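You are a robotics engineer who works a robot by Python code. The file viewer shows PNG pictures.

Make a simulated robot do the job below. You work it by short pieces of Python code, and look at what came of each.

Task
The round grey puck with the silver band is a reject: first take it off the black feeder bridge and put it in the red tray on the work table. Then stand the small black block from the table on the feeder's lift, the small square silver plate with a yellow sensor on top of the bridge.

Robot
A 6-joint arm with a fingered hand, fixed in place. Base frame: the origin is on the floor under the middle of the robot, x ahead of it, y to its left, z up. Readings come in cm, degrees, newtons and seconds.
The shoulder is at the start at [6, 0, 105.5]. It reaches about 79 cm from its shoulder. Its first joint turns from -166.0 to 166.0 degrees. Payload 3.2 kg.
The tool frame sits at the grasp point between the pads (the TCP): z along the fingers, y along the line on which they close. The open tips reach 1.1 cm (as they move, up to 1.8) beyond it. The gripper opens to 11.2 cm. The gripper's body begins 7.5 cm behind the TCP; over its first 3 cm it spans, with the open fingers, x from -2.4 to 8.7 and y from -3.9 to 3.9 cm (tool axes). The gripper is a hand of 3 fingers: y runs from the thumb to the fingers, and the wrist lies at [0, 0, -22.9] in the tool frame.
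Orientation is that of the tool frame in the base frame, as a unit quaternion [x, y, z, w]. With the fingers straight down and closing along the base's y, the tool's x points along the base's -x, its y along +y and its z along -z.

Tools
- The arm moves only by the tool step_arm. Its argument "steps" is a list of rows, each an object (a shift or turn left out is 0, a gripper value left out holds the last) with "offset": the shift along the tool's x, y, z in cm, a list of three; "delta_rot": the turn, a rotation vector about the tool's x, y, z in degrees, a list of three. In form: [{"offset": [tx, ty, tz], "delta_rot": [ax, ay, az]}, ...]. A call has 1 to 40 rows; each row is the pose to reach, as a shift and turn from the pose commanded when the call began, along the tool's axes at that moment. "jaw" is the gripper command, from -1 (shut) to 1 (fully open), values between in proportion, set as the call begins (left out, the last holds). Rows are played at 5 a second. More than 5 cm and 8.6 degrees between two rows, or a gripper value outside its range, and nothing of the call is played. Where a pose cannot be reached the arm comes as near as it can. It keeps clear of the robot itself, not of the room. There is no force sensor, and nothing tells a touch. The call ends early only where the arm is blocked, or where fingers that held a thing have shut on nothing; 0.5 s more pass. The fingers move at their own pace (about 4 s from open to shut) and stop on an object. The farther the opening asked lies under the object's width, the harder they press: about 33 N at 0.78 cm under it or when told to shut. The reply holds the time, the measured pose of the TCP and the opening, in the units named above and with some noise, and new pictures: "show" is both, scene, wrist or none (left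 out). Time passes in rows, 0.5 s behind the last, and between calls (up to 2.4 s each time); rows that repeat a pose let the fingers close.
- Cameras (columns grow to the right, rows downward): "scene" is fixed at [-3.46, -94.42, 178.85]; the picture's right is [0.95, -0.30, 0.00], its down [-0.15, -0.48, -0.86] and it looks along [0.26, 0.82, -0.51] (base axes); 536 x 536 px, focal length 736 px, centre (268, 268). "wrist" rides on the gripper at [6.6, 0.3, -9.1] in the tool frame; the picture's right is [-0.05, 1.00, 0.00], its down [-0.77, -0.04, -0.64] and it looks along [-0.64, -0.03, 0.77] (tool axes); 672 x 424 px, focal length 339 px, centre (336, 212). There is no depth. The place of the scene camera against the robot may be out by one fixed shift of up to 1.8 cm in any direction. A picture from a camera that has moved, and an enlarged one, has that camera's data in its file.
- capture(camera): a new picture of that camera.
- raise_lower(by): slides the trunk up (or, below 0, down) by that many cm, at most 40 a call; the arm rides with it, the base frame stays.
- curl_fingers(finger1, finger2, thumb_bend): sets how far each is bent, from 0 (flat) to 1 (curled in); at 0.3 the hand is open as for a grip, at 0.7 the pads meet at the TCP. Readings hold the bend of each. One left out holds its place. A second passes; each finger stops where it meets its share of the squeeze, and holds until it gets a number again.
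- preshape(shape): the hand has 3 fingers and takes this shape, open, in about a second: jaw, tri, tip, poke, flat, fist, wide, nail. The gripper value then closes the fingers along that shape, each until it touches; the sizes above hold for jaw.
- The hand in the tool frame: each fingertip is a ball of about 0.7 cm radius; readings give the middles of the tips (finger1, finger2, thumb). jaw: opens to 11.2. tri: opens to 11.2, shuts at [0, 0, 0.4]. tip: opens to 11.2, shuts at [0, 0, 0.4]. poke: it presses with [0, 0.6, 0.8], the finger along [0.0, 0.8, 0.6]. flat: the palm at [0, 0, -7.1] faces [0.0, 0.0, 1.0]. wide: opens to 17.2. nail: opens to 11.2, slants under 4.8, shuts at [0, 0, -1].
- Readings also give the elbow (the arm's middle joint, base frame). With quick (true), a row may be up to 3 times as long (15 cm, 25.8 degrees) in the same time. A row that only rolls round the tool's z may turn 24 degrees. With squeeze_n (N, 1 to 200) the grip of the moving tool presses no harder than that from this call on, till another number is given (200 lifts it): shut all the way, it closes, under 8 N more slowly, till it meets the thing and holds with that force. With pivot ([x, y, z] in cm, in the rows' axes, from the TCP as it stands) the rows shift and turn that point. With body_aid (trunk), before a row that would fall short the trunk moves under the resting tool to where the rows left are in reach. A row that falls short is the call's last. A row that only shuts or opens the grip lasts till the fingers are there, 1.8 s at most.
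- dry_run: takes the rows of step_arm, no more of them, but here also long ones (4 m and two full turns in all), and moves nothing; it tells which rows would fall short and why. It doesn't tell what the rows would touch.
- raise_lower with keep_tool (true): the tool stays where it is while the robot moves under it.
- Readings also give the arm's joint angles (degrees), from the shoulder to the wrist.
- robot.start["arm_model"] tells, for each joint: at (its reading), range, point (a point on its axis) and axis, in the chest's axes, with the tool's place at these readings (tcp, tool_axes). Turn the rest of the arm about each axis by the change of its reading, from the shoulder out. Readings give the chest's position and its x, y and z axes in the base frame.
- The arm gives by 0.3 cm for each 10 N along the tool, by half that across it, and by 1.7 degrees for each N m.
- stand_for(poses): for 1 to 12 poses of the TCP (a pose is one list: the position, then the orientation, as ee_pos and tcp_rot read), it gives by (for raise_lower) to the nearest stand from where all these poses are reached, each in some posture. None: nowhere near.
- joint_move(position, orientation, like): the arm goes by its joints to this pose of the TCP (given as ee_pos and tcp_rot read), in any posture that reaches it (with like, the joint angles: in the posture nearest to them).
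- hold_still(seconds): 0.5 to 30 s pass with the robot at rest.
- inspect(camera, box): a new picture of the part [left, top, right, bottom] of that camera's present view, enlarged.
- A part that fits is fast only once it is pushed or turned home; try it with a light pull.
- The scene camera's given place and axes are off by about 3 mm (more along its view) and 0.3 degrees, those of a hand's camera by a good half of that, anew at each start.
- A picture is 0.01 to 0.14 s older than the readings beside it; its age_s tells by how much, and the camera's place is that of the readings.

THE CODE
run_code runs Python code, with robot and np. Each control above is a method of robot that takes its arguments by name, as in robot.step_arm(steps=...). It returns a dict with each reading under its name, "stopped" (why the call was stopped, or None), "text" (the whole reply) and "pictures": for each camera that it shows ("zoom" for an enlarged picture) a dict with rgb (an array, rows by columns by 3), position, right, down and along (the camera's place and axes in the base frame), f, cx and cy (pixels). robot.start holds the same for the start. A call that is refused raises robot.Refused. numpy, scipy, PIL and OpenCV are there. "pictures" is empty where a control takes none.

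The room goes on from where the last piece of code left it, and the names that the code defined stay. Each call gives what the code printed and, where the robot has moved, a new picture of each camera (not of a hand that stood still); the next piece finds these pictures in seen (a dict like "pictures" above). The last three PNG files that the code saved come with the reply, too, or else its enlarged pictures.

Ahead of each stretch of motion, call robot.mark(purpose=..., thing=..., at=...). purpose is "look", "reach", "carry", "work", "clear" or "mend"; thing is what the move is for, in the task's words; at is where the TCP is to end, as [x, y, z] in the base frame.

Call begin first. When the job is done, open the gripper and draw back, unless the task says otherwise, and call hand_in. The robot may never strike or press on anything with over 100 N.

Request:
begin()

```text
The code runs in /workdir/runs/start0.
time_s: 0.0
ee_pos: [26.78, 7.65, 127.11]
tcp_rot: [0.0, 1.0, -0.001, 0.0]
grip_width: 11.18
shape: jaw
bend: [0.3, 0.3, 0.3]
fingertips: [[0.97, 6.14, 0.48], [-1.05, 6.21, 0.52], [0.0, -6.27, 0.35]]
joint angles: [-20.0, -5.8, 0.0, 69.1, -69.3, 158.6, -139.3]
elbow: [6.29, 0.1, 135.31]
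trunk travel left (down, up): [-53.8, 5.2]
chest position: [-0.13, 0.02, 105.56]
chest axes: [[1.0, 0.0, 0.0001], [0.0, 1.0, -0.0001], [-0.0001, 0.0001, 1.0]]
at 0 s; pictures: scene, wrist
```

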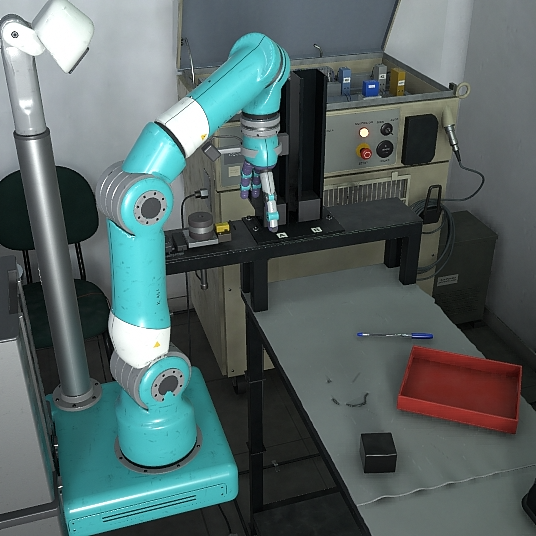

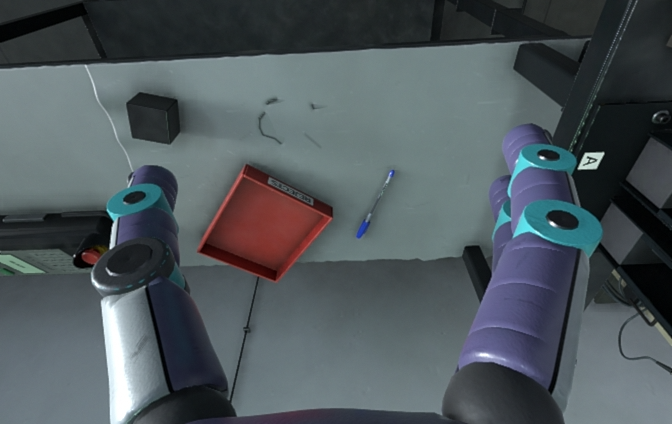

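```python
print(robot.start.keys())
for k,v in robot.start['pictures'].items():
    print(k,{a:b for a,b in v.items() if a!='rgb'})
print(robot.start['arm_model'])
z1=robot.inspect(camera='scene',box=[160,185,260,285])
z2=robot.inspect(camera='scene',box=[335,405,425,495])
z3=robot.inspect(camera='scene',box=[150,50,430,330])
```

```text
dict_keys(['stopped', 'text', 'time_s', 'ee_pos', 'tcp_rot', 'grip_width', 'shape', 'bend', 'fingertips', 'joint angles', 'elbow', 'trunk travel left (down, up)', 'chest position', 'chest axes', 'pictures', 'arm_model'])
scene {'position': array([ -3.46, -94.42, 178.85]), 'right': array([ 0.9526, -0.3041,  0.    ]), 'down': array([-0.1544, -0.4838, -0.8614]), 'along': array([ 0.262 ,  0.8206, -0.5079]), 'f': 736.3, 'cx': 268.0, 'cy': 268.0, 'age_s': 0.098}
wrist {'position': array([ 20.15,   7.85, 136.09]), 'right': array([ 4.700e-02,  9.989e-01, -4.000e-04]), 'down': array([ 0.7718, -0.0361,  0.6348]), 'along': array([ 0.6341, -0.0301, -0.7726]), 'f': 339.3, 'cx': 336.0, 'cy': 212.0, 'age_s': 0.113}
{'at': [-20.02, -5.78, 0.0, 69.14, -69.31, 158.63, -139.29], 'range': [[-164.0, 164.0], [-84.0, 118.0], [0.0, 0.0], [2.0, 147.0], [-164.0, 164.0], [-164.0, 164.0], [-172.0, 172.0]], 'point': [[6.0, -0.01, -15.22], [6.01, -0.01, 0.01], [5.17, -0.32, 8.83], [6.38, 0.12, 29.77], [11.97, 2.16, 36.55], [26.89, 7.6, 44.52], [26.89, 7.6, 37.52]], 'axis': [[-0.0001, 0.0001, -1.0], [-0.3424, 0.9395, 0.0001], [0.0, 0.0, 0.0], [-0.3424, 0.9395, 0.0001], [0.8398, 0.306, 0.4485], [0.6566, 0.565, -0.4997], [0.0002, 0.0005, -1.0]], 'slides': [False, False, False, False, False, False, False], 'tcp': [26.89, 7.61, 21.65], 'tool_axes': [[-1.0, 0.0001, -0.0002], [0.0001, 1.0, 0.0005], [0.0002, 0.0005, -1.0]]}
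at 0 s; pictures: 002_zoom.png, 003_zoom.png, 004_zoom.png
```

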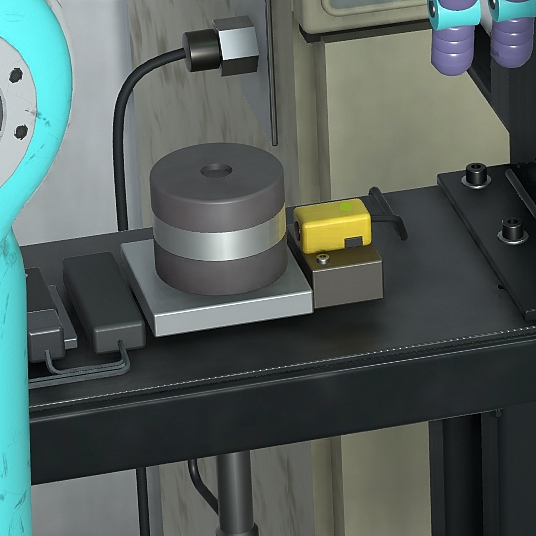

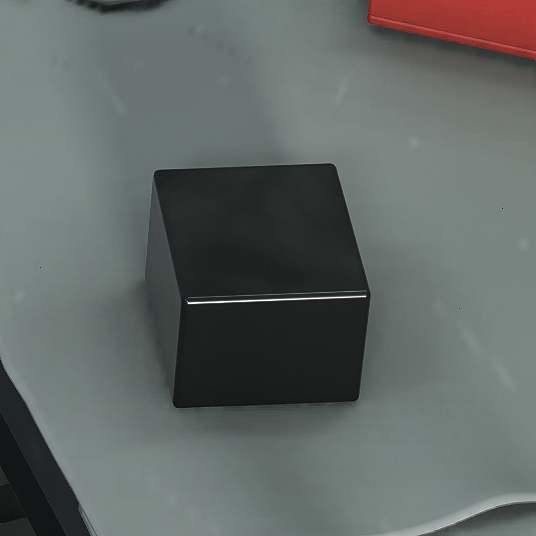

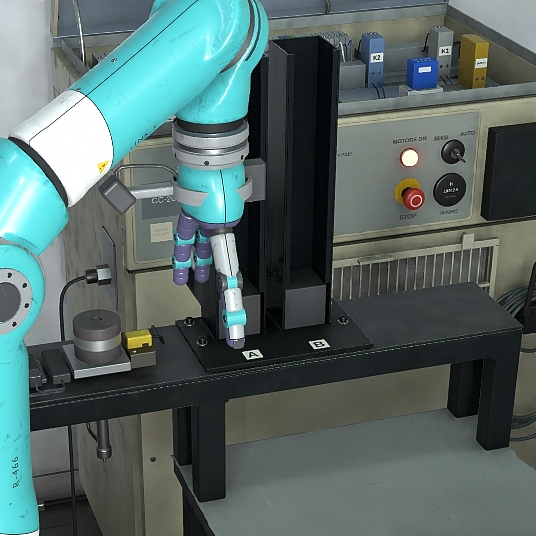

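```python
w1=robot.inspect(camera='wrist',box=[100,75,212,160])
w2=robot.inspect(camera='wrist',box=[180,150,360,295])
w3=robot.inspect(camera='wrist',box=[480,0,672,212])
for w in (w1,w2,w3,z1,z2,z3):
    v=w['pictures']['zoom'];print(v['rgb'].shape,{a:b for a,b in v.items() if a!='rgb'})
```

```text
(424, 672, 3) {'position': array([ 20.15,   7.85, 136.09]), 'right': array([ 4.700e-02,  9.989e-01, -4.000e-04]), 'down': array([ 0.7718, -0.0361,  0.6348]), 'along': array([ 0.6341, -0.0301, -0.7726]), 'f': 1692.3, 'cx': 1233.9, 'cy': 683.4, 'age_s': 0.113}
(424, 672, 3) {'position': array([ 20.15,   7.85, 136.09]), 'right': array([ 4.700e-02,  9.989e-01, -4.000e-04]), 'down': array([ 0.7718, -0.0361,  0.6348]), 'along': array([ 0.6341, -0.0301, -0.7726]), 'f': 992.0, 'cx': 529.0, 'cy': 181.3, 'age_s': 0.113}
(424, 672, 3) {'position': array([ 20.15,   7.85, 136.09]), 'right': array([ 4.700e-02,  9.989e-01, -4.000e-04]), 'down': array([ 0.7718, -0.0361,  0.6348]), 'along': array([ 0.6341, -0.0301, -0.7726]), 'f': 678.5, 'cx': 0.0, 'cy': 424.0, 'age_s': 0.113}
(536, 536, 3) {'position': array([ -3.46, -94.42, 178.85]), 'right': array([ 0.9526, -0.3041,  0.    ]), 'down': array([-0.1544, -0.4838, -0.8614]), 'along': array([ 0.262 ,  0.8206, -0.5079]), 'f': 3946.7, 'cx': 578.9, 'cy': 444.9, 'age_s': 0.098}
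(536, 536, 3) {'position': array([ -3.46, -94.42, 178.85]), 'right': array([ 0.9526, -0.3041,  0.    ]), 'down': array([-0.1544, -0.4838, -0.8614]), 'along': array([ 0.262 ,  0.8206, -0.5079]), 'f': 4385.2, 'cx': -399.0, 'cy': -815.9, 'age_s': 0.098}
(536, 536, 3) {'position': array([ -3.46, -94.42, 178.85]), 'right': array([ 0.9526, -0.3041,  0.    ]), 'down': array([-0.1544, -0.4838, -0.8614]), 'along': array([ 0.262 ,  0.8206, -0.5079]), 'f': 1409.5, 'cx': 225.9, 'cy': 417.3, 'age_s': 0.098}
at 0 s; pictures: 005_zoom.png, 006_zoom.png, 007_zoom.png
```

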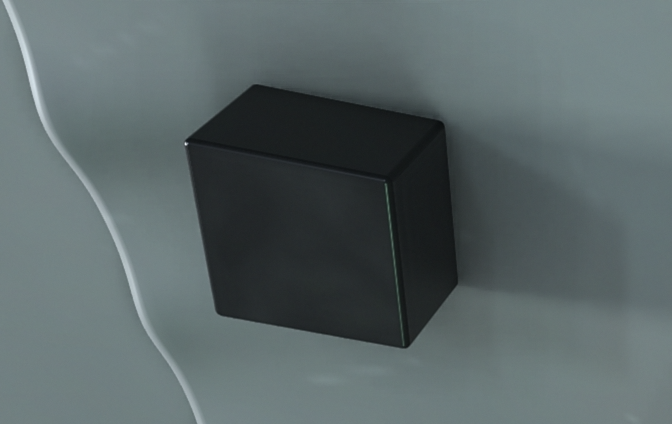

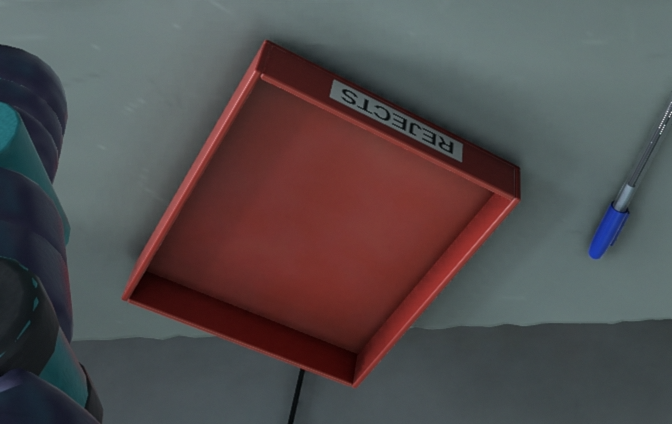

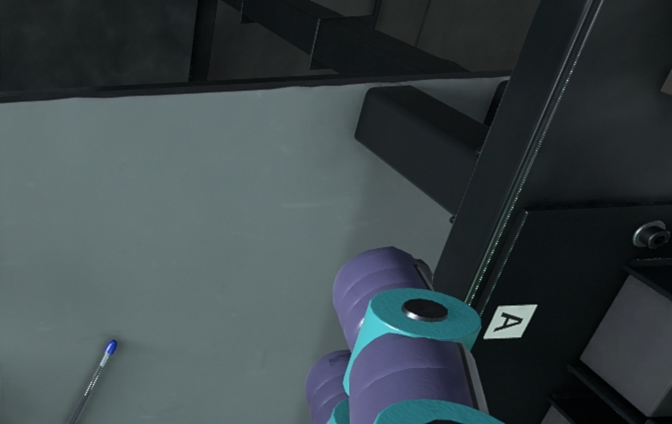

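```python
z4=robot.inspect(camera='scene',box=[346,290,536,480])
z5=robot.inspect(camera='scene',box=[240,170,350,280])
z6=robot.inspect(camera='scene',box=[130,100,290,260])
```

```text
at 0 s; pictures: 008_zoom.png, 009_zoom.png, 010_zoom.png
```

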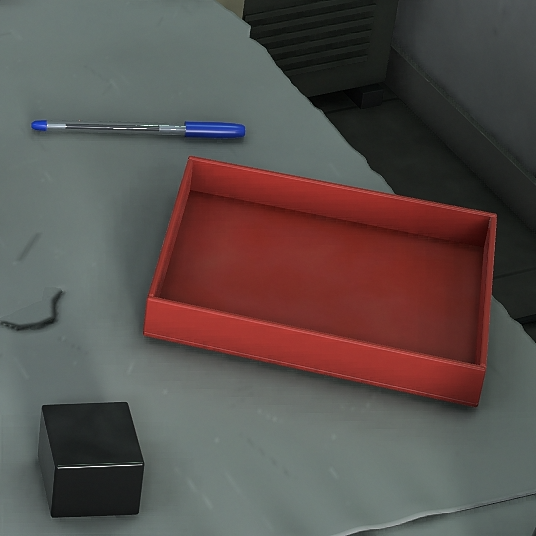

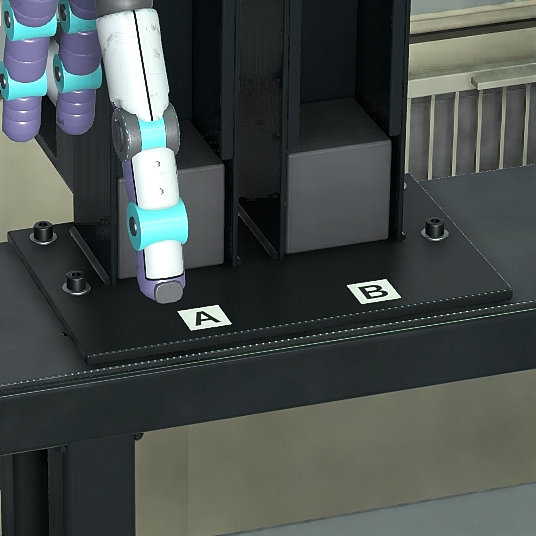

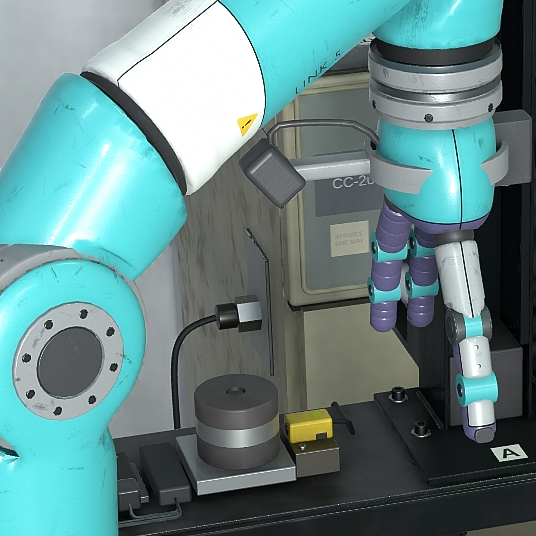

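```python
from scipy.spatial.transform import Rotation as R
def P(r): return r['pictures']['zoom']
def ray(c,u,v):
    d=c['along']+c['right']*(u-c['cx'])/c['f']+c['down']*(v-c['cy'])/c['f']
    return np.array(c['position'],float),d/np.linalg.norm(d)
def tri(*rs):
    A=np.zeros((3,3));b=np.zeros(3)
    for o,d in rs:
        M=np.eye(3)-np.outer(d,d);A+=M;b+=M@o
    p=np.linalg.solve(A,b)
    return p.round(2),[np.round(((o+d*((p-o)@d))-p),2) for o,d in rs]
def onz(c,u,v,z,sh=0):
    o,d=ray(c,u,v);o=o+sh;return (o+d*(z-o[2])/d[2]).round(2)
def proj(c,p):
    q=np.array(p)-c['position'];z=q@c['along']
    return np.array([c['cx']+c['f']*(q@c['right'])/z,c['cy']+c['f']*(q@c['down'])/z])
pairs={
 'blk top near-left(-x,-y)':((z2,184,300),(w1,186,143)),
 'blk top (-x,+y)':((z2,154,171),(w1,391,180)),
 'blk top (+x,+y)':((z2,334,164),(w1,407,348)),
 'blk top (+x,-y)':((z2,369,293),(w1,217,315)),
 'blk bot (-x,-y)':((z2,175,407),(w1,254,85)),
 'blk bot (-x,+y)':((z2,146,280),(w1,443,121)),
 'tray rim 1':((z4,148,296),(w2,258,72)),
 'tray rim 2':((z4,190,157),(w2,520,200)),
 'tray rim 3':((z4,496,215),(w2,356,387)),
 'tray rim 4':((z4,486,369),(w2,122,298)),
 'tray bot 1':((z4,145,336),(w2,265,41)),
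 'pen cap':((z4,245,131),(w2,594,258)),
 'pen end':((z4,31,126),(w3,113,340)),
 'A':((z5,205,318),(w3,511,322)),
 'plate corner':((z5,87,357),(w3,526,210)),
 'bolt':((z5,76,275),(w3,657,237)),
}
for k,(a,b) in pairs.items():
    print(k,tri(ray(P(a[0]),*a[1:]),ray(P(b[0]),*b[1:])))
st=robot.start
Rt=R.from_quat(st['tcp_rot'])
for t in st['fingertips']:
    p=np.array(st['ee_pos'])+Rt.apply(t);print(p,proj(P(z5),p),proj(P(z6),p))
```

```text
blk top near-left(-x,-y) (array([ 35.93, -19.06,  95.24]), [array([ 0.66, -0.05,  0.27]), array([-0.66,  0.05, -0.27])])
blk top (-x,+y) (array([ 37.16, -14.35,  95.17]), [array([ 0.67, -0.04,  0.29]), array([-0.67,  0.04, -0.29])])
blk top (+x,+y) (array([ 41.89, -15.66,  95.15]), [array([ 0.67, -0.02,  0.35]), array([-0.67,  0.02, -0.35])])
blk top (+x,-y) (array([ 40.63, -20.35,  95.21]), [array([ 0.66, -0.02,  0.33]), array([-0.66,  0.02, -0.33])])
blk bot (-x,-y) (array([ 35.9 , -19.08,  91.39]), [array([ 0.69, -0.06,  0.27]), array([-0.69,  0.06, -0.27])])
blk bot (-x,+y) (array([ 37.14, -14.44,  91.26]), [array([ 0.68, -0.05,  0.27]), array([-0.68,  0.05, -0.27])])
tray rim 1 (array([47.56, -7.05, 94.5 ]), [array([0.66, 0.01, 0.42]), array([-0.66, -0.01, -0.42])])
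tray rim 2 (array([57.17,  5.67, 93.84]), [array([0.59, 0.06, 0.5 ]), array([-0.59, -0.06, -0.5 ])])
tray rim 3 (array([73.29, -6.21, 93.78]), [array([0.52, 0.12, 0.6 ]), array([-0.52, -0.12, -0.6 ])])
tray rim 4 (array([ 63.65, -19.05,  94.28]), [array([0.63, 0.08, 0.58]), array([-0.63, -0.08, -0.58])])
tray bot 1 (array([47.52, -7.31, 91.54]), [array([0.66, 0.  , 0.39]), array([-0.66, -0.  , -0.39])])
pen cap (array([64.06,  9.96, 91.54]), [array([0.52, 0.08, 0.5 ]), array([-0.52, -0.08, -0.5 ])])
pen end (array([49.71, 15.3 , 91.53]), [array([0.68, 0.01, 0.44]), array([-0.68, -0.01, -0.44])])
A (array([ 39.46,  32.43, 107.2 ]), [array([0.63, 0.02, 0.42]), array([-0.63, -0.02, -0.42])])
plate corner (array([ 33.39,  29.96, 107.8 ]), [array([ 0.71, -0.07,  0.26]), array([-0.71,  0.07, -0.26])])
bolt (array([ 34.61,  35.62, 108.55]), [array([ 0.74, -0.05,  0.31]), array([-0.74,  0.05, -0.31])])
[ 25.81        13.78902772 126.61772097] [-10.15010414 131.00438882] [361.54603755 324.58245656]
[ 27.83        13.85894758 126.57758105] [ 45.80980378 123.67425641] [400.01876669 319.54295223]
[ 26.78         1.37931254 126.77254069] [126.04946377 281.97512555] [455.18395225 428.37562702]
at 0 s; pictures: none, as the robot has not moved
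```

```python
z7=robot.inspect(camera='scene',box=[215,155,305,245])
for t in st['fingertips']:
    p=np.array(st['ee_pos'])+Rt.apply(t);print(p,proj(P(z7),p))
z8=robot.inspect(camera='scene',box=[160,190,249,279])
from PIL import Image
im=Image.fromarray(P(z8)['rgb']).resize((1072,1072),Image.LANCZOS);im.save('a.png')
im=Image.fromarray(P(z7)['rgb']).resize((1072,1072),Image.LANCZOS);im.save('b.png')
```

```text
[ 25.81        13.78902772 126.61772097] [136.48365989 249.50643715]
[ 27.83        13.85894758 126.57758105] [204.87892961 240.54740913]
[ 26.78         1.37931254 126.77254069] [302.94937666 434.02575895]
at 0 s; pictures: a.png, b.png
```

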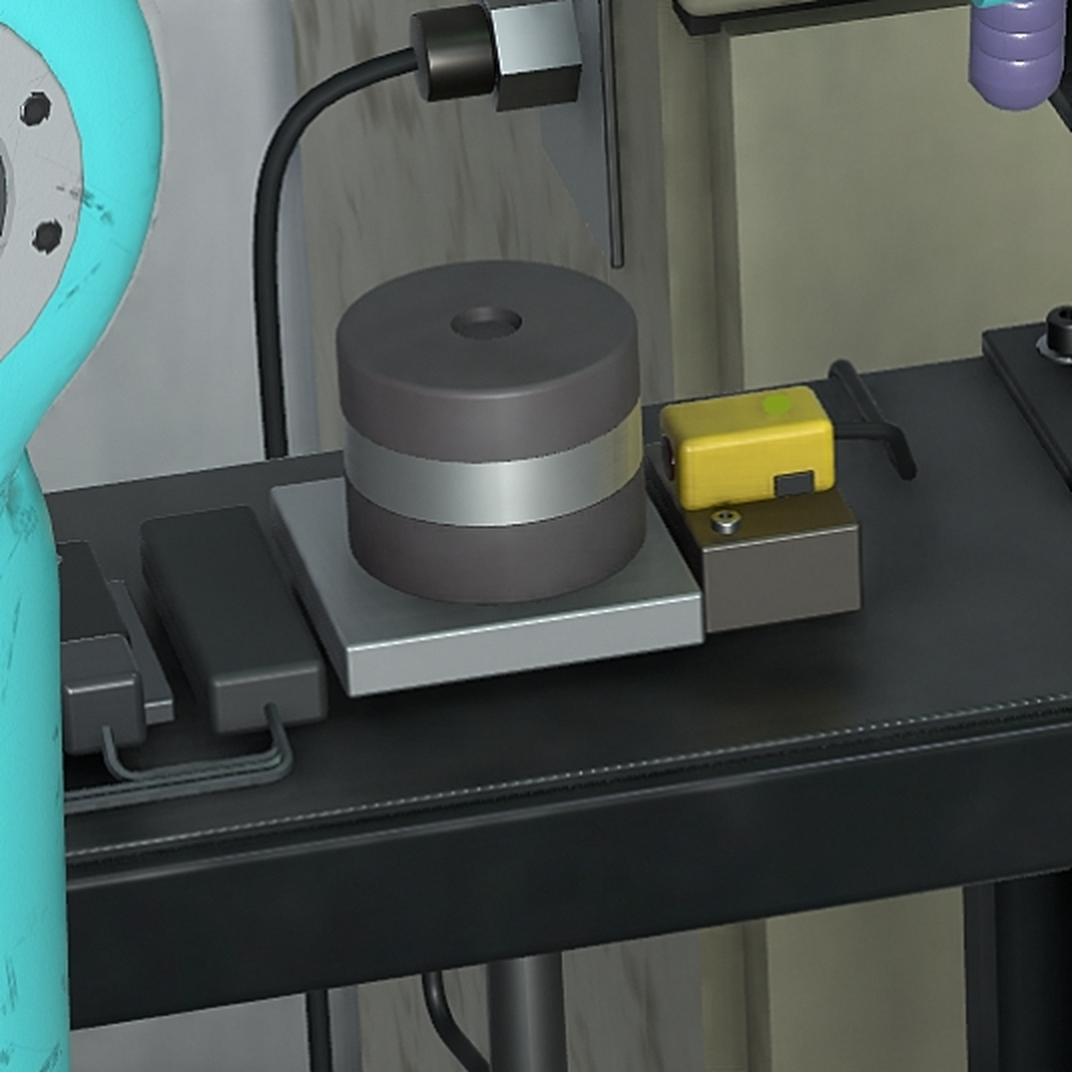

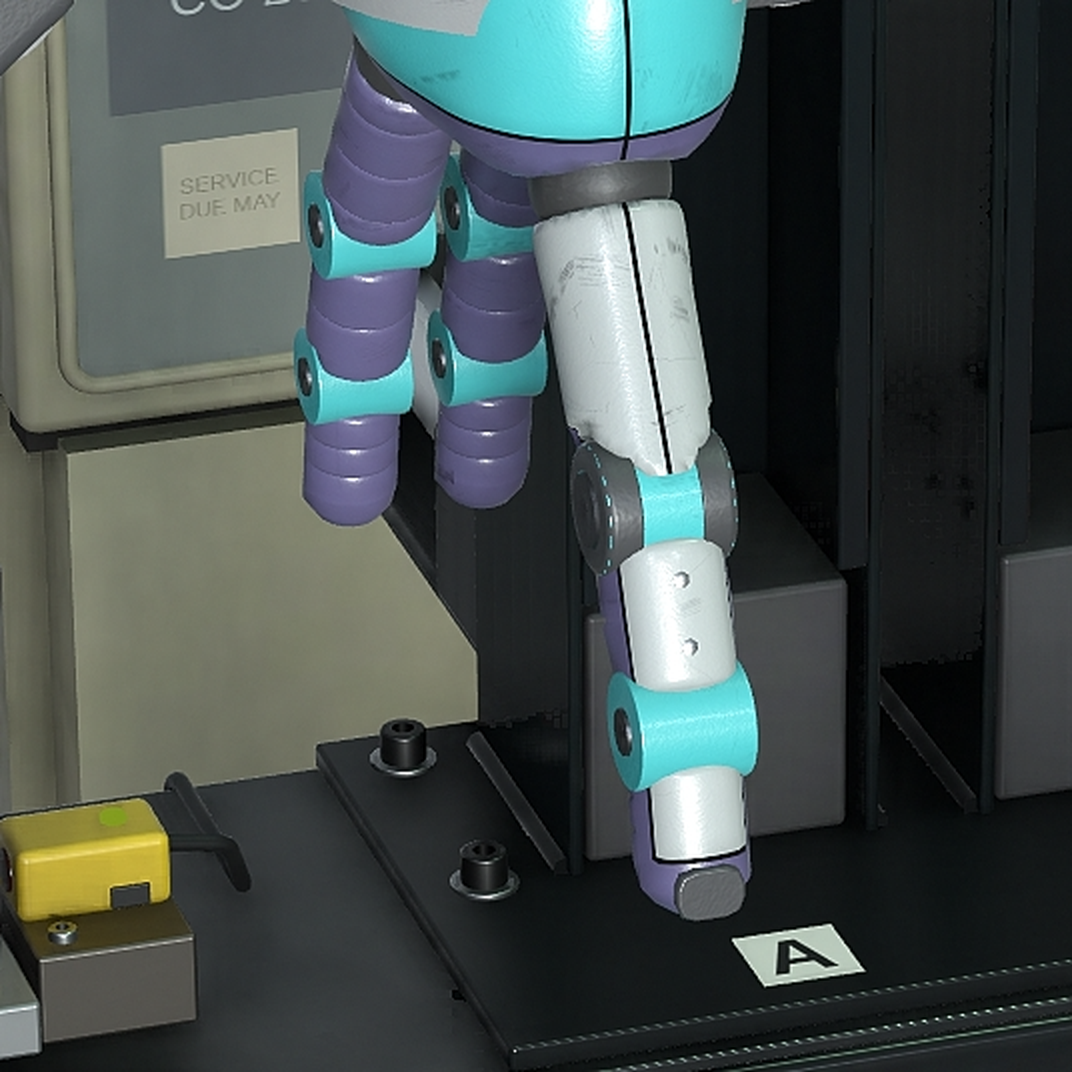

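```python
from scipy.optimize import least_squares
def adj(c,s,r):
    c=dict(c);Q=R.from_rotvec(np.radians(r))
    c['position']=c['position']+s
    for k in('right','down','along'):c[k]=Q.apply(c[k])
    return c
tips=[(np.array(st['ee_pos'])+Rt.apply(t),uv) for t,uv in zip(st['fingertips'],[(175,240),(241.5,231.5),(347,431)])]
keys=list(pairs)
def res(x):
    s,r,sw,rw=x[:3],x[3:6],x[6:9],x[9:12];pts=x[12:].reshape(-1,3);o=[s/1.0,r/0.25,sw/0.15,rw/0.15]
    for p,uv in tips:o.append((proj(adj(P(z7),s,r),p)-uv)/4)
    for k,p in zip(keys,pts):
        a,b=pairs[k]
        o.append((proj(adj(P(a[0]),s,r),p)-a[1:])/3);o.append((proj(adj(P(b[0]),sw,rw),p)-b[1:])/3)
    z=dict(zip(keys,pts[:,2]))
    o.append(np.array([z['tray rim 1']-z['tray rim 2'],z['tray rim 1']-z['tray rim 3'],z['tray rim 1']-z['tray rim 4'],z['blk bot (-x,-y)']-z['tray bot 1']])/0.15)
    return np.concatenate(o)
x0=np.concatenate([np.zeros(12)]+[tri(ray(P(a[0]),*a[1:]),ray(P(b[0]),*b[1:]))[0] for a,b in pairs.values()])
S=least_squares(res,x0,loss='soft_l1');print(S.x[:12].round(2),S.cost)
for k,p in zip(keys,S.x[12:].reshape(-1,3)):print(k,p.round(2))
sS,rS=S.x[:3],S.x[3:6]
c8=adj(P(z8),sS,rS)
for zz in (107,108,109):
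    print(zz,[onz(c8,u/2,v/2,zz) for u,v in[(349,649),(701,596),(273,489)]])
for zz in (111,112,113):print(onz(c8,487/2,322/2,zz),onz(c8,337/2,330/2,zz),onz(c8,637/2,320/2,zz))
for zz in (106,106.5,107): print('edge',onz(c8,70/2,855/2,zz),onz(c8,1070/2,697/2,zz),'back',onz(c8,50/2,492/2,zz),onz(c8,980/2,357/2,zz))
```

```text
[-0.34  0.76 -0.17 -0.06  0.37  0.13  0.1   0.02  0.14  0.01 -0.16 -0.04] 6.225578314652894
blk top near-left(-x,-y) [ 35.32 -18.77  95.49]
blk top (-x,+y) [ 36.53 -14.09  95.43]
blk top (+x,+y) [ 41.2  -15.37  95.45]
blk top (+x,-y) [ 39.97 -20.02  95.49]
blk bot (-x,-y) [ 35.29 -18.79  91.67]
blk bot (-x,+y) [ 36.51 -14.19  91.53]
tray rim 1 [46.85 -6.85 94.63]
tray rim 2 [56.    5.62 94.57]
tray rim 3 [71.87 -6.09 94.54]
tray rim 4 [ 62.67 -18.7   94.65]
tray bot 1 [46.8  -7.09 91.75]
pen cap [62.8   9.83 92.25]
pen end [48.76 15.17 92.1 ]
A [ 38.44  31.63 107.94]
plate corner [ 32.75  29.81 108.01]
bolt [ 33.88  35.25 108.89]
107 [array([ 19.97,  35.67, 107.  ]), array([ 26.05,  35.63, 107.  ]), array([ 19.95,  41.73, 107.  ])]
108 [array([ 19.64,  33.86, 108.  ]), array([ 25.63,  33.83, 108.  ]), array([ 19.62,  39.84, 108.  ])]
109 [array([ 19.31,  32.06, 109.  ]), array([ 25.21,  32.02, 109.  ]), array([ 19.29,  37.95, 109.  ])]
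[ 23.33  39.01 111.  ] [ 20.85  39.51 111.  ] [ 25.77  38.29 111.  ]
[ 22.93  37.05 112.  ] [ 20.48  37.54 112.  ] [ 25.33  36.34 112.  ]
[ 22.53  35.09 113.  ] [ 20.12  35.58 113.  ] [ 24.89  34.39 113.  ]
edge [ 14.47  32.04 106.  ] [ 31.49  32.03 106.  ] back [ 16.53  44.73 106.  ] [ 33.49  44.65 106.  ]
edge [ 14.34  31.17 106.5 ] [ 31.25  31.17 106.5 ] back [ 16.39  43.78 106.5 ] [ 33.23  43.7  106.5 ]
edge [ 14.22  30.31 107.  ] [ 31.01  30.3  107.  ] back [ 16.25  42.83 107.  ] [ 32.97  42.75 107.  ]
at 0 s; pictures: none, as the robot has not moved
```

```python
from scipy.spatial.transform import Slerp
from scipy.interpolate import make_interp_spline, BSpline
R0=R.from_quat([0,1,0,0])
def yaw(a): return R.from_euler('z',a,degrees=True)*R0
cur={'p':np.array(st['ee_pos']),'R':R.from_quat(st['tcp_rot'])}
def upd(r):
    cur['p']=np.array(r['ee_pos']);cur['R']=R.from_quat(r['tcp_rot']);print(r['text'])
def rows_of(poses,p0=None,Q0=None):
    p0=cur['p'] if p0 is None else p0;Q0=cur['R'] if Q0 is None else Q0
    return [{'offset':Q0.inv().apply(np.array(p)-p0).round(3).tolist(),'delta_rot':np.degrees((Q0.inv()*Q).as_rotvec()).round(3).tolist()} for p,Q in poses]
def path(ctrl,Q1,step=3.0,rspan=(0,1),nmin=3):
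    c=np.array([cur['p']]+[list(p) for p in ctrl],float);k=min(2,len(c)-1)
    t=np.r_[[0]*k,np.linspace(0,1,len(c)-k+1),[1]*k]
    pts=BSpline(t,c,k)(np.linspace(0,1,600))
    s=np.r_[0,np.cumsum(np.linalg.norm(np.diff(pts,axis=0),axis=1))]
    n=max(nmin,int(np.ceil(s[-1]/step*1.4)))
    u=np.arange(1,n+1)/n;e=0.2*u+0.8*(3*u**2-2*u**3)
    sl=Slerp([0,1],R.concatenate([cur['R'],Q1]))
    return [(np.array([np.interp(a*s[-1],s,pts[:,i]) for i in range(3)]),sl(float(np.clip((a-rspan[0])/(rspan[1]-rspan[0]),0,1)))) for a in e]
test=[([22.6,35.5,119],R0),([22.6,35.5,111],R0),([22.6,35.5,119],R0),([28,18,119],R0),([59.3,-6.5,104],yaw(-36)),([59.3,-6.5,94],yaw(-36)),([59.3,-6.5,104],yaw(-36)),([38.2,-17,103],yaw(-15)),([38.2,-17,93.6],yaw(-15)),([38.2,-17,103],yaw(-15)),([26,15,119],R0),([22.6,35.5,119],R0)]
print(robot.dry_run(steps=rows_of(test))['text'])
cs=adj(st['pictures']['scene'],sS,rS)
print('cabinet foot',onz(cs,236,390,0))
```

```text
would fall short: row 5, 6, 7 (row 5: the arm is stretched; short by 2.9 cm and 2.0 degrees; another posture of the arm reaches the last pose; with body_aid the robot looks for a place from which the rows are in reach)
fingertips at the last pose, as now bent (base frame): [[21.7, 41.7, 118.6], [23.7, 41.7, 118.6], [22.7, 29.2, 118.7]]
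cabinet foot [ 47.97 112.61   0.  ]
at 0 s; pictures: scene, wrist
```

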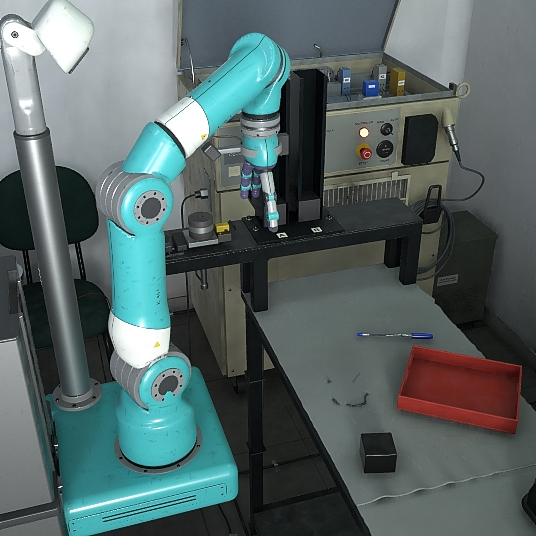

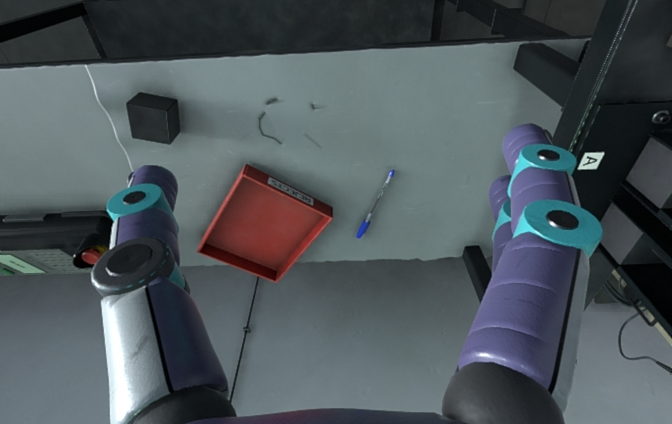

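```python
am=st['arm_model'];chest=np.array(st['chest position'])
def fk(q,ch=None):
    ch=chest if ch is None else ch
    pts=np.array(am['point']+[am['tcp']],float);ax=np.array(am['axis'],float);T=np.array(am['tool_axes'],float)
    for i in range(7):
        if i==2:continue
        Q=R.from_rotvec(ax[i]/np.linalg.norm(ax[i])*np.radians(q[i]-am['at'][i]))
        pts[i+1:]=pts[i]+Q.apply(pts[i+1:]-pts[i])
        if i<6:ax[i+1:]=Q.apply(ax[i+1:])
        T=Q.apply(T)
    return pts+ch,R.from_matrix(T.T)
idx=[0,1,3,4,5,6];rg=np.array(am['range'])[idx]
def ik(p,Q,q0,ch=None):
    def f(x):
        q=np.zeros(7);q[idx]=x;pts,T=fk(q,ch)
        return np.r_[pts[-1]-p,np.degrees((T.inv()*Q).as_rotvec())*0.5]
    s=least_squares(f,np.clip(np.array(q0)[idx],rg[:,0]+.01,rg[:,1]-.01),bounds=(rg[:,0],rg[:,1]))
    q=np.zeros(7);q[idx]=s.x;return q,np.linalg.norm(s.fun)
q=np.array(st['joint angles'])
test=[([22.6,35.5,119],R0),([22.6,35.5,111],R0),([22.6,35.5,119],R0),([28,18,118],R0),([45,5,110],yaw(-20)),([55.5,-4,102],yaw(-36)),([56.5,-4.5,100],yaw(-36)),([56.5,-4.5,94],yaw(-36)),([57.5,-5,94],yaw(-36)),([56,-4.5,101],yaw(-36)),([38.2,-17,103],yaw(-15)),([38.2,-17,93.6],yaw(-15)),([38.2,-17,103],yaw(-15)),([28,15,119],R0),([22.6,35.5,119],R0)]
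for p,Q in test:
    q,e=ik(np.array(p),Q,q);pts,_=fk(q);print(p,q.round(0),round(e,2),pts[3].round(0),pts[5].round(0))
print(robot.dry_run(steps=rows_of(test))['text'])
```

```text
[22.6, 35.5, 119] [-65.  24.   0.  49. -51. 135. -76.] 0.0 [ 12.  14. 131.] [ 23.  36. 142.]
[22.6, 35.5, 111] [-65.  19.   0.  75. -32. 104. -58.] 0.0 [ 11.  12. 132.] [ 23.  35. 134.]
[22.6, 35.5, 119] [-65.  24.   0.  49. -51. 135. -76.] 0.0 [ 12.  14. 131.] [ 23.  36. 142.]
[28, 18, 118] [-39.  -1.   0.  86. -39. 117. -90.] 0.0 [  8.   2. 135.] [ 28.  18. 141.]
[45, 5, 110] [ -7.  20.   0.  77. -31. 101. -94.] 0.0 [ 19.   2. 132.] [ 45.   5. 133.]
[55.5, -4, 102] [  5.  45.   0.  50. -32. 102. -90.] 0.0 [ 29.  -2. 124.] [ 56.  -4. 125.]
[56.5, -4.5, 100] [  5.  49.   0.  48. -31. 100. -90.] 0.0 [ 30.  -2. 123.] [ 57.  -4. 123.]
[56.5, -4.5, 94] [  5.  50.   0.  58. -25.  85. -84.] 0.0 [ 31.  -2. 122.] [ 57.  -4. 117.]
[57.5, -5, 94] [  6.  53.   0.  52. -26.  89. -86.] 0.0 [ 32.  -2. 120.] [ 58.  -5. 117.]
[56, -4.5, 101] [  5.  47.   0.  49. -31. 101. -91.] 0.0 [ 30.  -2. 123.] [ 56.  -4. 124.]
[38.2, -17, 103] [  28.   16.    0.   98.  -22.   79. -125.] 0.0 [ 16.  -5. 133.] [ 38. -17. 126.]
[38.2, -17, 93.6] [  28.   23.    0.  109.  -15.   56. -118.] 0.0 [ 19.  -7. 131.] [ 38. -17. 116.]
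[38.2, -17, 103] [  28.   16.    0.   98.  -22.   79. -125.] 0.0 [ 16.  -5. 133.] [ 38. -17. 126.]
[28, 15, 119] [-34.  -4.   0.  87. -41. 120. -97.] 0.0 [  7.   1. 135.] [ 28.  15. 142.]
[22.6, 35.5, 119] [-65.  24.   0.  49. -51. 135. -76.] 0.0 [ 12.  14. 131.] [ 23.  36. 142.]
every row is in reach
fingertips at the last pose, as now bent (base frame): [[21.7, 41.7, 118.6], [23.7, 41.7, 118.6], [22.7, 29.2, 118.7]]
at 0 s; pictures: scene, wrist
```

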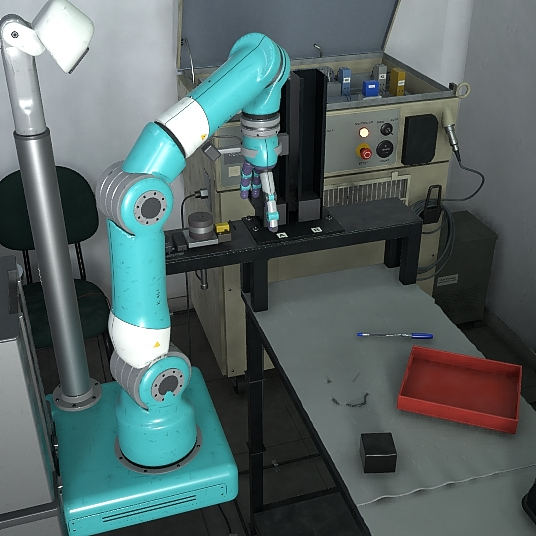

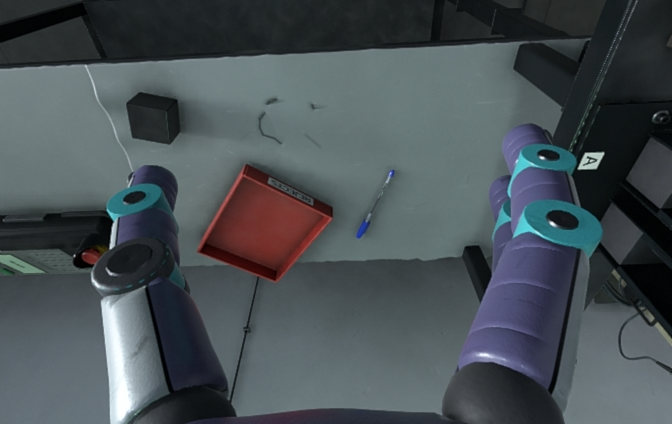

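```python
tgt=[22.6,35.5,117.5]
ps=path([[23,30,121.5],tgt],R0,step=3.6)
q=np.array(st['joint angles'])
for p,Q in ps:
    q,e=ik(p,Q,q);assert e<0.05,(p,q,e)
robot.mark(purpose='reach',thing='round grey puck with the silver band',at=tgt)
r=robot.step_arm(steps=rows_of(ps),jaw=0.45);upd(r)
```

```text
time_s: 2.9
ee_pos: [22.7, 35.43, 117.69]
tcp_rot: [0.0, 1.0, -0.001, 0.0]
grip_width: 7.91
shape: jaw
bend: [0.41, 0.41, 0.42]
fingertips: [[0.99, 4.63, 0.4], [-1.04, 4.7, 0.38], [-0.02, -4.79, 0.45]]
joint angles: [-64.8, 22.4, 0.0, 55.2, -46.0, 128.4, -71.2]
elbow: [12.08, 12.79, 131.4]
joints allow a turn about the tool's z of: [240.0, -100.0]
trunk travel left (down, up): [-53.8, 5.2]
chest position: [-0.13, 0.01, 105.56]
chest axes: [[1.0, 0.0, 0.0001], [0.0, 1.0, 0.0], [-0.0001, 0.0, 1.0]]
at 3 s; pictures: scene, wrist
```

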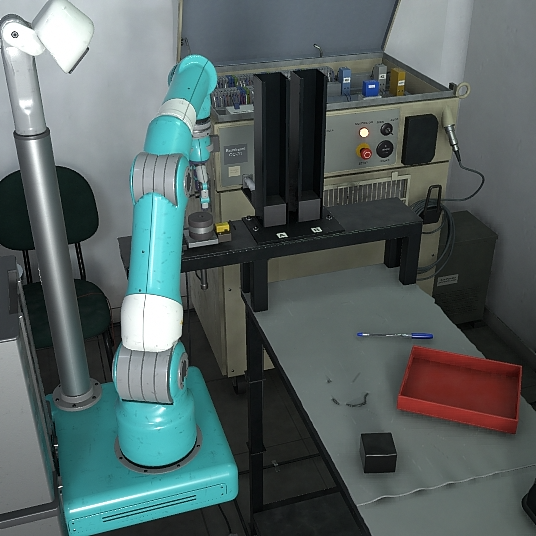

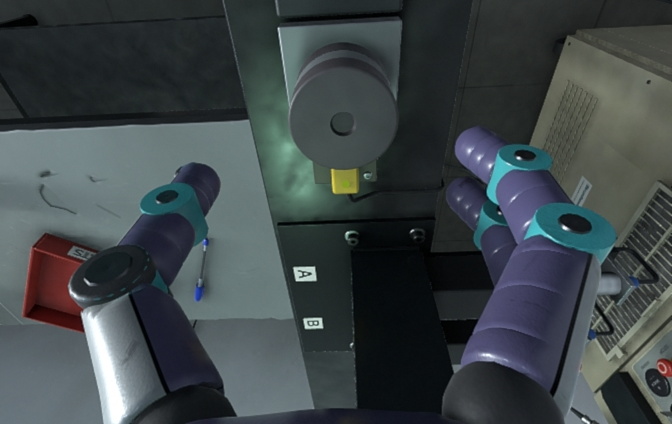

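```python
w4=robot.inspect(camera='wrist',box=[185,5,502,205])
w5=robot.inspect(camera='wrist',box=[180,190,450,360])
z9=robot.inspect(camera='scene',box=[160,165,250,255])
print(w4['text'])
print({a:b for a,b in P(w4).items() if a!='rgb'})
```

```text
2.12 times; it has an f, cx and cy of its own
{'position': array([ 16.07,  35.73, 126.62]), 'right': array([ 4.59e-02,  9.99e-01, -1.00e-04]), 'down': array([ 0.7716, -0.0354,  0.6351]), 'along': array([ 0.6344, -0.0292, -0.7725]), 'f': 719.2, 'cx': 320.1, 'cy': 438.8, 'age_s': 0.102}
at 3 s; pictures: 019_zoom.png, 020_zoom.png, 021_zoom.png
```

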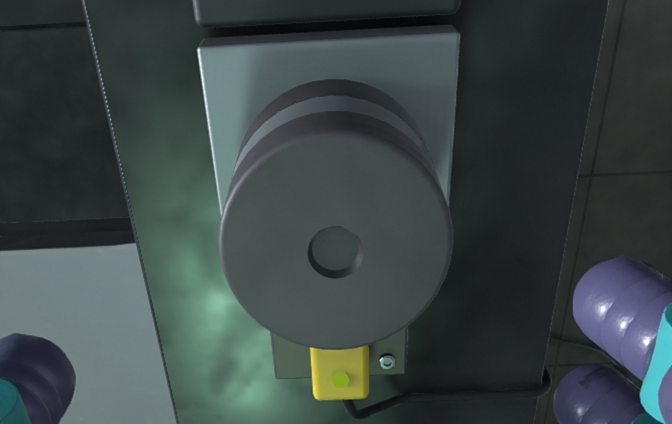

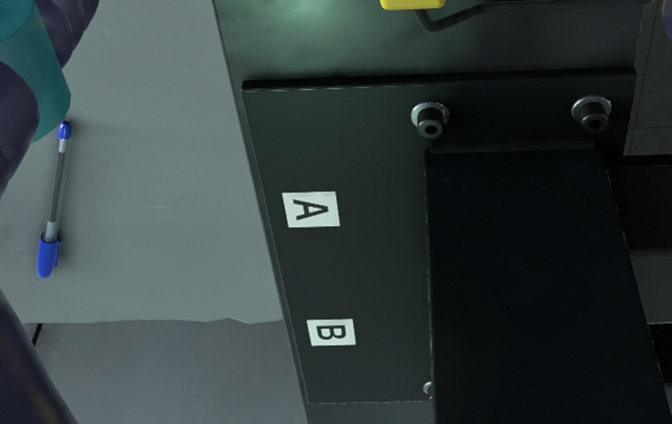

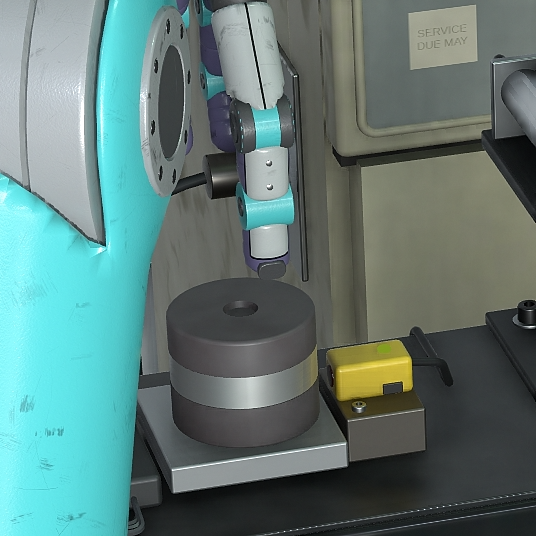

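```python
obs={k:[(P(a[0]),'s',a[1:]),(P(b[0]),'w',b[1:])] for k,(a,b) in pairs.items()}
def add(k,c,t,u,v): obs.setdefault(k,[]).append((P(c),t,(u,v)))
add('A',w5,'w',311,209);add('plate corner',w5,'w',243,89);add('bolt',w5,'w',430,129)
add('pen cap',w5,'w',45,278);add('pen end',w5,'w',66,121)
add('B',w5,'w',331,332);add('B',z5,'s',374,292)
add('bolt2',w5,'w',595,123);add('bolt2',z5,'s',43,225)
add('puck',w4,'w',335.5,251.5);add('puck',z8,'s',243.5,161)
add('led',w4,'w',341,380);add('led',z8,'s',777/2,404/2)
add('pl--',w4,'w',198,48);add('pl--',z8,'s',349/2,649/2)
add('pl-+',w4,'w',460,33);add('pl-+',z8,'s',272/2,489/2)
known=[(p,P(z7),uv) for p,uv in tips]+[(np.array(r['ee_pos'])+R.from_quat(r['tcp_rot']).apply(r['fingertips'][2]),P(z9),(267,255))]
def adjw(c,s,r_):
    M=np.array([c['right'],c['down'],c['along']]).T
    return adj(c,M@s,M@r_)
def cam(c,t,x): return adj(c,x[:3],x[3:6]) if t=='s' else adjw(c,x[6:9],x[9:12])
def solve():
    keys=list(obs)
    def res(x):
        pts=x[12:].reshape(-1,3);o=[x[:3]/1.0,x[3:6]/0.25,x[6:9]/0.15,x[9:12]/0.15]
        for p,c,uv in known:o.append((proj(cam(c,'s',x),p)-uv)/4)
        for k,p in zip(keys,pts):
            for c,t,uv in obs[k]:o.append((proj(cam(c,t,x),p)-uv)/2.5)
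        z=dict(zip(keys,pts[:,2]))
        o.append(np.array([z['tray rim 1']-z['tray rim 2'],z['tray rim 1']-z['tray rim 3'],z['tray rim 1']-z['tray rim 4'],z['blk bot (-x,-y)']-z['tray bot 1']])/0.15)
        return np.concatenate(o)
    x0=np.concatenate([np.zeros(12)]+[tri(*[ray(c,*uv) for c,t,uv in obs[k]])[0] for k in keys])
    S=least_squares(res,x0,loss='soft_l1');print(S.x[:12].round(2),S.cost)
    D=dict(zip(keys,S.x[12:].reshape(-1,3)))
    for k in D:print(k,D[k].round(2))
    return S.x[:12],D
X,D=solve()
cw=cam(P(w4),'w',X);zt=D['puck'][2]
print([onz(cw,*uv,zt) for uv in[(220,243),(453,235),(338,349)]])
print(onz(cam(P(z8),'s',X),701/2,596/2,D['pl--'][2]))
```

```text
[-1.1   0.38 -0.16  0.03  0.26 -0.17  0.1   0.22 -0.16 -0.19  0.07  0.37] 12.388177461183965
blk top near-left(-x,-y) [ 35.36 -18.76  95.18]
blk top (-x,+y) [ 36.6  -14.06  95.13]
blk top (+x,+y) [ 41.3  -15.37  95.16]
blk top (+x,-y) [ 40.04 -20.04  95.18]
blk bot (-x,-y) [ 35.34 -18.78  91.33]
blk bot (-x,+y) [ 36.59 -14.14  91.19]
tray rim 1 [47.04 -6.8  94.34]
tray rim 2 [56.37  5.74 94.27]
tray rim 3 [72.29 -6.12 94.23]
tray rim 4 [ 62.92 -18.79  94.36]
tray bot 1 [47.   -7.04 91.44]
pen cap [63.36 10.05 91.91]
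pen end [49.27 15.62 91.56]
A [ 38.8   32.11 107.71]
plate corner [ 33.19  30.59 107.56]
bolt [ 34.43  36.27 108.37]
B [ 46.42  32.08 107.69]
bolt2 [ 34.47  41.32 108.38]
puck [ 22.81  35.89 112.65]
led [ 27.73  35.91 110.33]
pl-- [ 19.6   32.96 108.55]
pl-+ [ 19.59  38.9  108.57]
[array([ 22.48,  33.48, 112.65]), array([ 22.56,  38.35, 112.65]), array([ 25.23,  35.86, 112.65])]
[ 25.56  32.89 108.55]
at 3 s; pictures: none, as the robot has not moved
```

```python
tgt=[22.8,35.9,110.8]
robot.mark(purpose='reach',thing='round grey puck with the silver band',at=tgt)
r=robot.step_arm(steps=rows_of(path([[22.8,35.9,114.5],tgt],R0,step=2.0)));upd(r)
r=robot.step_arm(steps=[{'offset':[0,0,0]}],jaw=-1,squeeze_n=20);upd(r)
z10=robot.inspect(camera='scene',box=[160,175,250,265])
```

```text
time_s: 4.4
ee_pos: [22.78, 36.11, 110.62]
tcp_rot: [0.002, 1.0, 0.003, 0.001]
grip_width: 7.91
shape: jaw
bend: [0.41, 0.41, 0.42]
fingertips: [[0.99, 4.63, 0.4], [-1.04, 4.7, 0.38], [-0.02, -4.79, 0.45]]
joint angles: [-64.9, 19.8, 0.0, 74.5, -32.1, 103.0, -57.2]
elbow: [11.59, 11.9, 132.27]
joints allow a turn about the tool's z of: [230.0, -110.0]
trunk travel left (down, up): [-53.8, 5.2]
chest position: [-0.12, 0.02, 105.56]
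chest axes: [[1.0, 0.0, 0.0], [0.0, 1.0, -0.0001], [0.0, 0.0001, 1.0]]
time_s: 6.8
ee_pos: [22.73, 36.1, 110.6]
tcp_rot: [0.0, 1.0, 0.003, 0.001]
grip_width: 4.19
shape: jaw
bend: [0.57, 0.56, 0.53]
fingertips: [[1.01, 2.5, 0.43], [-0.9, 2.56, 0.45], [-0.02, -3.06, 0.35]]
joint angles: [-65.0, 19.7, 0.0, 74.7, -32.0, 102.8, -57.1]
elbow: [11.73, 12.05, 132.14]
joints allow a turn about the tool's z of: [230.0, -110.0]
trunk travel left (down, up): [-53.8, 5.2]
chest position: [-0.12, 0.03, 105.56]
chest axes: [[1.0, 0.0, 0.0], [0.0, 1.0, -0.0002], [0.0, 0.0002, 1.0]]
at 7 s; pictures: scene, wrist, 024_zoom.png
```

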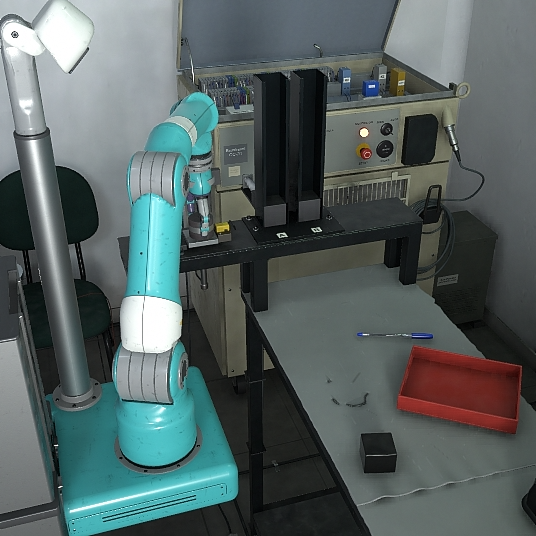

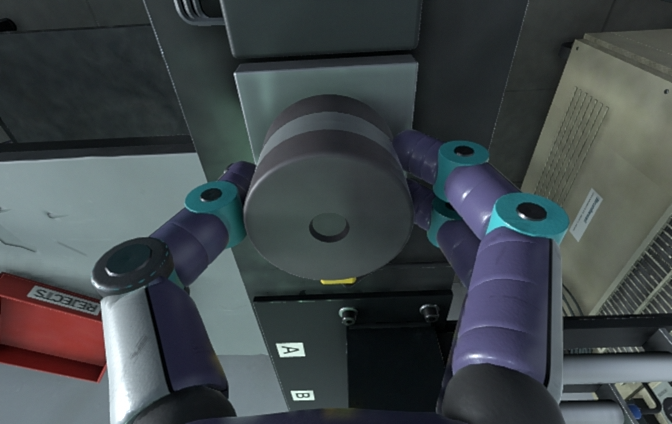

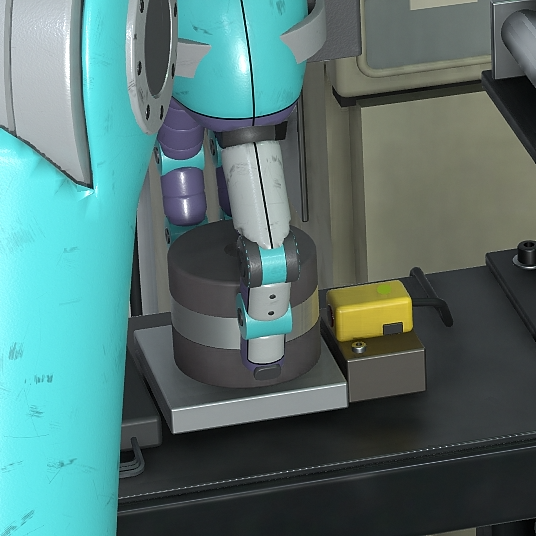

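```python
wg=seen['wrist']
tgt=[56.8,-4.6,97.5]
ps=path([[22.7,36.1,117],[23.5,27,117],[31,12,114],[55,-3.5,103],tgt],yaw(-30),step=3.3,rspan=(0.2,0.95))
q=np.array(r['joint angles'])
for p,Q in ps:
    q,e=ik(p,Q,q);print(p.round(1),q.round(0),round(e,2))
t=robot.dry_run(steps=rows_of(ps))['text'];print(t)
if 'every row is in reach' in t:
    robot.mark(purpose='carry',thing='round grey puck with the silver band',at=[56.8,-4.6,93.7])
    r=robot.step_arm(steps=rows_of(ps));upd(r)
    z11=robot.inspect(camera='scene',box=[386,300,536,450])
    z12=robot.inspect(camera='scene',box=[160,190,249,279])
```

```text
[ 22.7  36.1 111.3] [-65.  20.   0.  73. -33. 105. -58.] 0.0
[ 22.7  36.  112.3] [-65.  20.   0.  71. -34. 108. -60.] 0.0
[ 22.7  35.8 113.6] [-65.  20.   0.  68. -37. 112. -62.] 0.0
[ 22.8  35.1 115.2] [-64.  20.   0.  65. -39. 117. -65.] 0.0
[ 22.9  33.7 116.5] [-63.  17.   0.  65. -41. 119. -67.] 0.0
[ 23.1  31.5 117. ] [-61.  14.   0.  70. -40. 118. -69.] 0.0
[ 23.5  29.1 116.9] [-59.   9.   0.  76. -39. 116. -70.] 0.0
[ 24.2  26.6 116.7] [-55.   6.   0.  81. -37. 114. -72.] 0.0
[ 25.2  23.9 116.3] [-51.   2.   0.  86. -36. 112. -73.] 0.0
[ 26.4  21.2 115.8] [-46.  -0.   0.  90. -35. 110. -75.] 0.0
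[ 27.8  18.5 115.3] [-40.  -2.   0.  93. -34. 108. -78.] 0.0
[ 29.5  15.9 114.6] [-34.  -2.   0.  95. -33. 105. -81.] 0.0
[ 31.5  13.6 113.7] [-28.  -2.   0.  96. -32. 103. -84.] 0.0
[ 33.7  11.4 112.7] [-22.   0.   0.  96. -31. 101. -87.] 0.0
[ 36.    9.3 111.7] [-17.   3.   0.  95. -30.  98. -89.] 0.0
[ 38.4   7.4 110.6] [-13.   7.   0.  93. -29.  96. -90.] 0.0
[ 40.8   5.7 109.5] [ -9.  11.   0.  90. -28.  95. -91.] 0.0
[ 43.2   4.1 108.4] [ -6.  16.   0.  86. -28.  94. -92.] 0.0
[ 45.5   2.6 107.3] [ -4.  20.   0.  81. -28.  94. -93.] 0.0
[ 47.7   1.2 106.1] [ -2.  25.   0.  77. -28.  94. -93.] 0.0
[ 4.970e+01 -1.000e-01  1.049e+02] [  0.  30.   0.  72. -28.  94. -93.] 0.0
[ 51.5  -1.2 103.7] [  2.  34.   0.  67. -28.  95. -94.] 0.0
[ 53.1  -2.2 102.5] [  3.  38.   0.  62. -29.  95. -94.] 0.0
[ 54.4  -3.1 101.3] [  4.  42.   0.  58. -29.  96. -94.] 0.0
[ 55.4  -3.7 100.1] [  4.  45.   0.  55. -29.  96. -93.] 0.0
[56.1 -4.2 99. ] [  5.  48.   0.  52. -29.  96. -94.] 0.0
[56.6 -4.5 98.1] [  5.  49.   0.  51. -29.  95. -94.] 0.0
[56.8 -4.6 97.5] [  5.  50.   0.  51. -28.  95. -94.] 0.0
every row is in reach
fingertips at the last pose, as now bent (base frame): [[57.2, -2.1, 97.2], [59.0, -3.0, 97.2], [55.3, -7.4, 97.3]]
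time_s: 12.8
ee_pos: [56.84, -4.67, 97.5]
tcp_rot: [0.259, 0.966, 0.001, 0.0]
grip_width: 4.21
shape: jaw
bend: [0.57, 0.56, 0.53]
fingertips: [[1.01, 2.5, 0.43], [-0.9, 2.56, 0.45], [-0.02, -3.06, 0.35]]
joint angles: [5.3, 49.5, 0.0, 51.5, -28.3, 94.4, -93.8]
elbow: [30.96, -2.31, 122.35]
joints allow a turn about the tool's z of: [260.0, -70.0]
trunk travel left (down, up): [-53.8, 5.2]
chest position: [-0.11, 0.02, 105.56]
chest axes: [[1.0, 0.0, -0.0001], [0.0, 1.0, -0.0001], [0.0001, 0.0001, 1.0]]
at 13 s; pictures: scene, wrist, 028_zoom.png, 029_zoom.png
```

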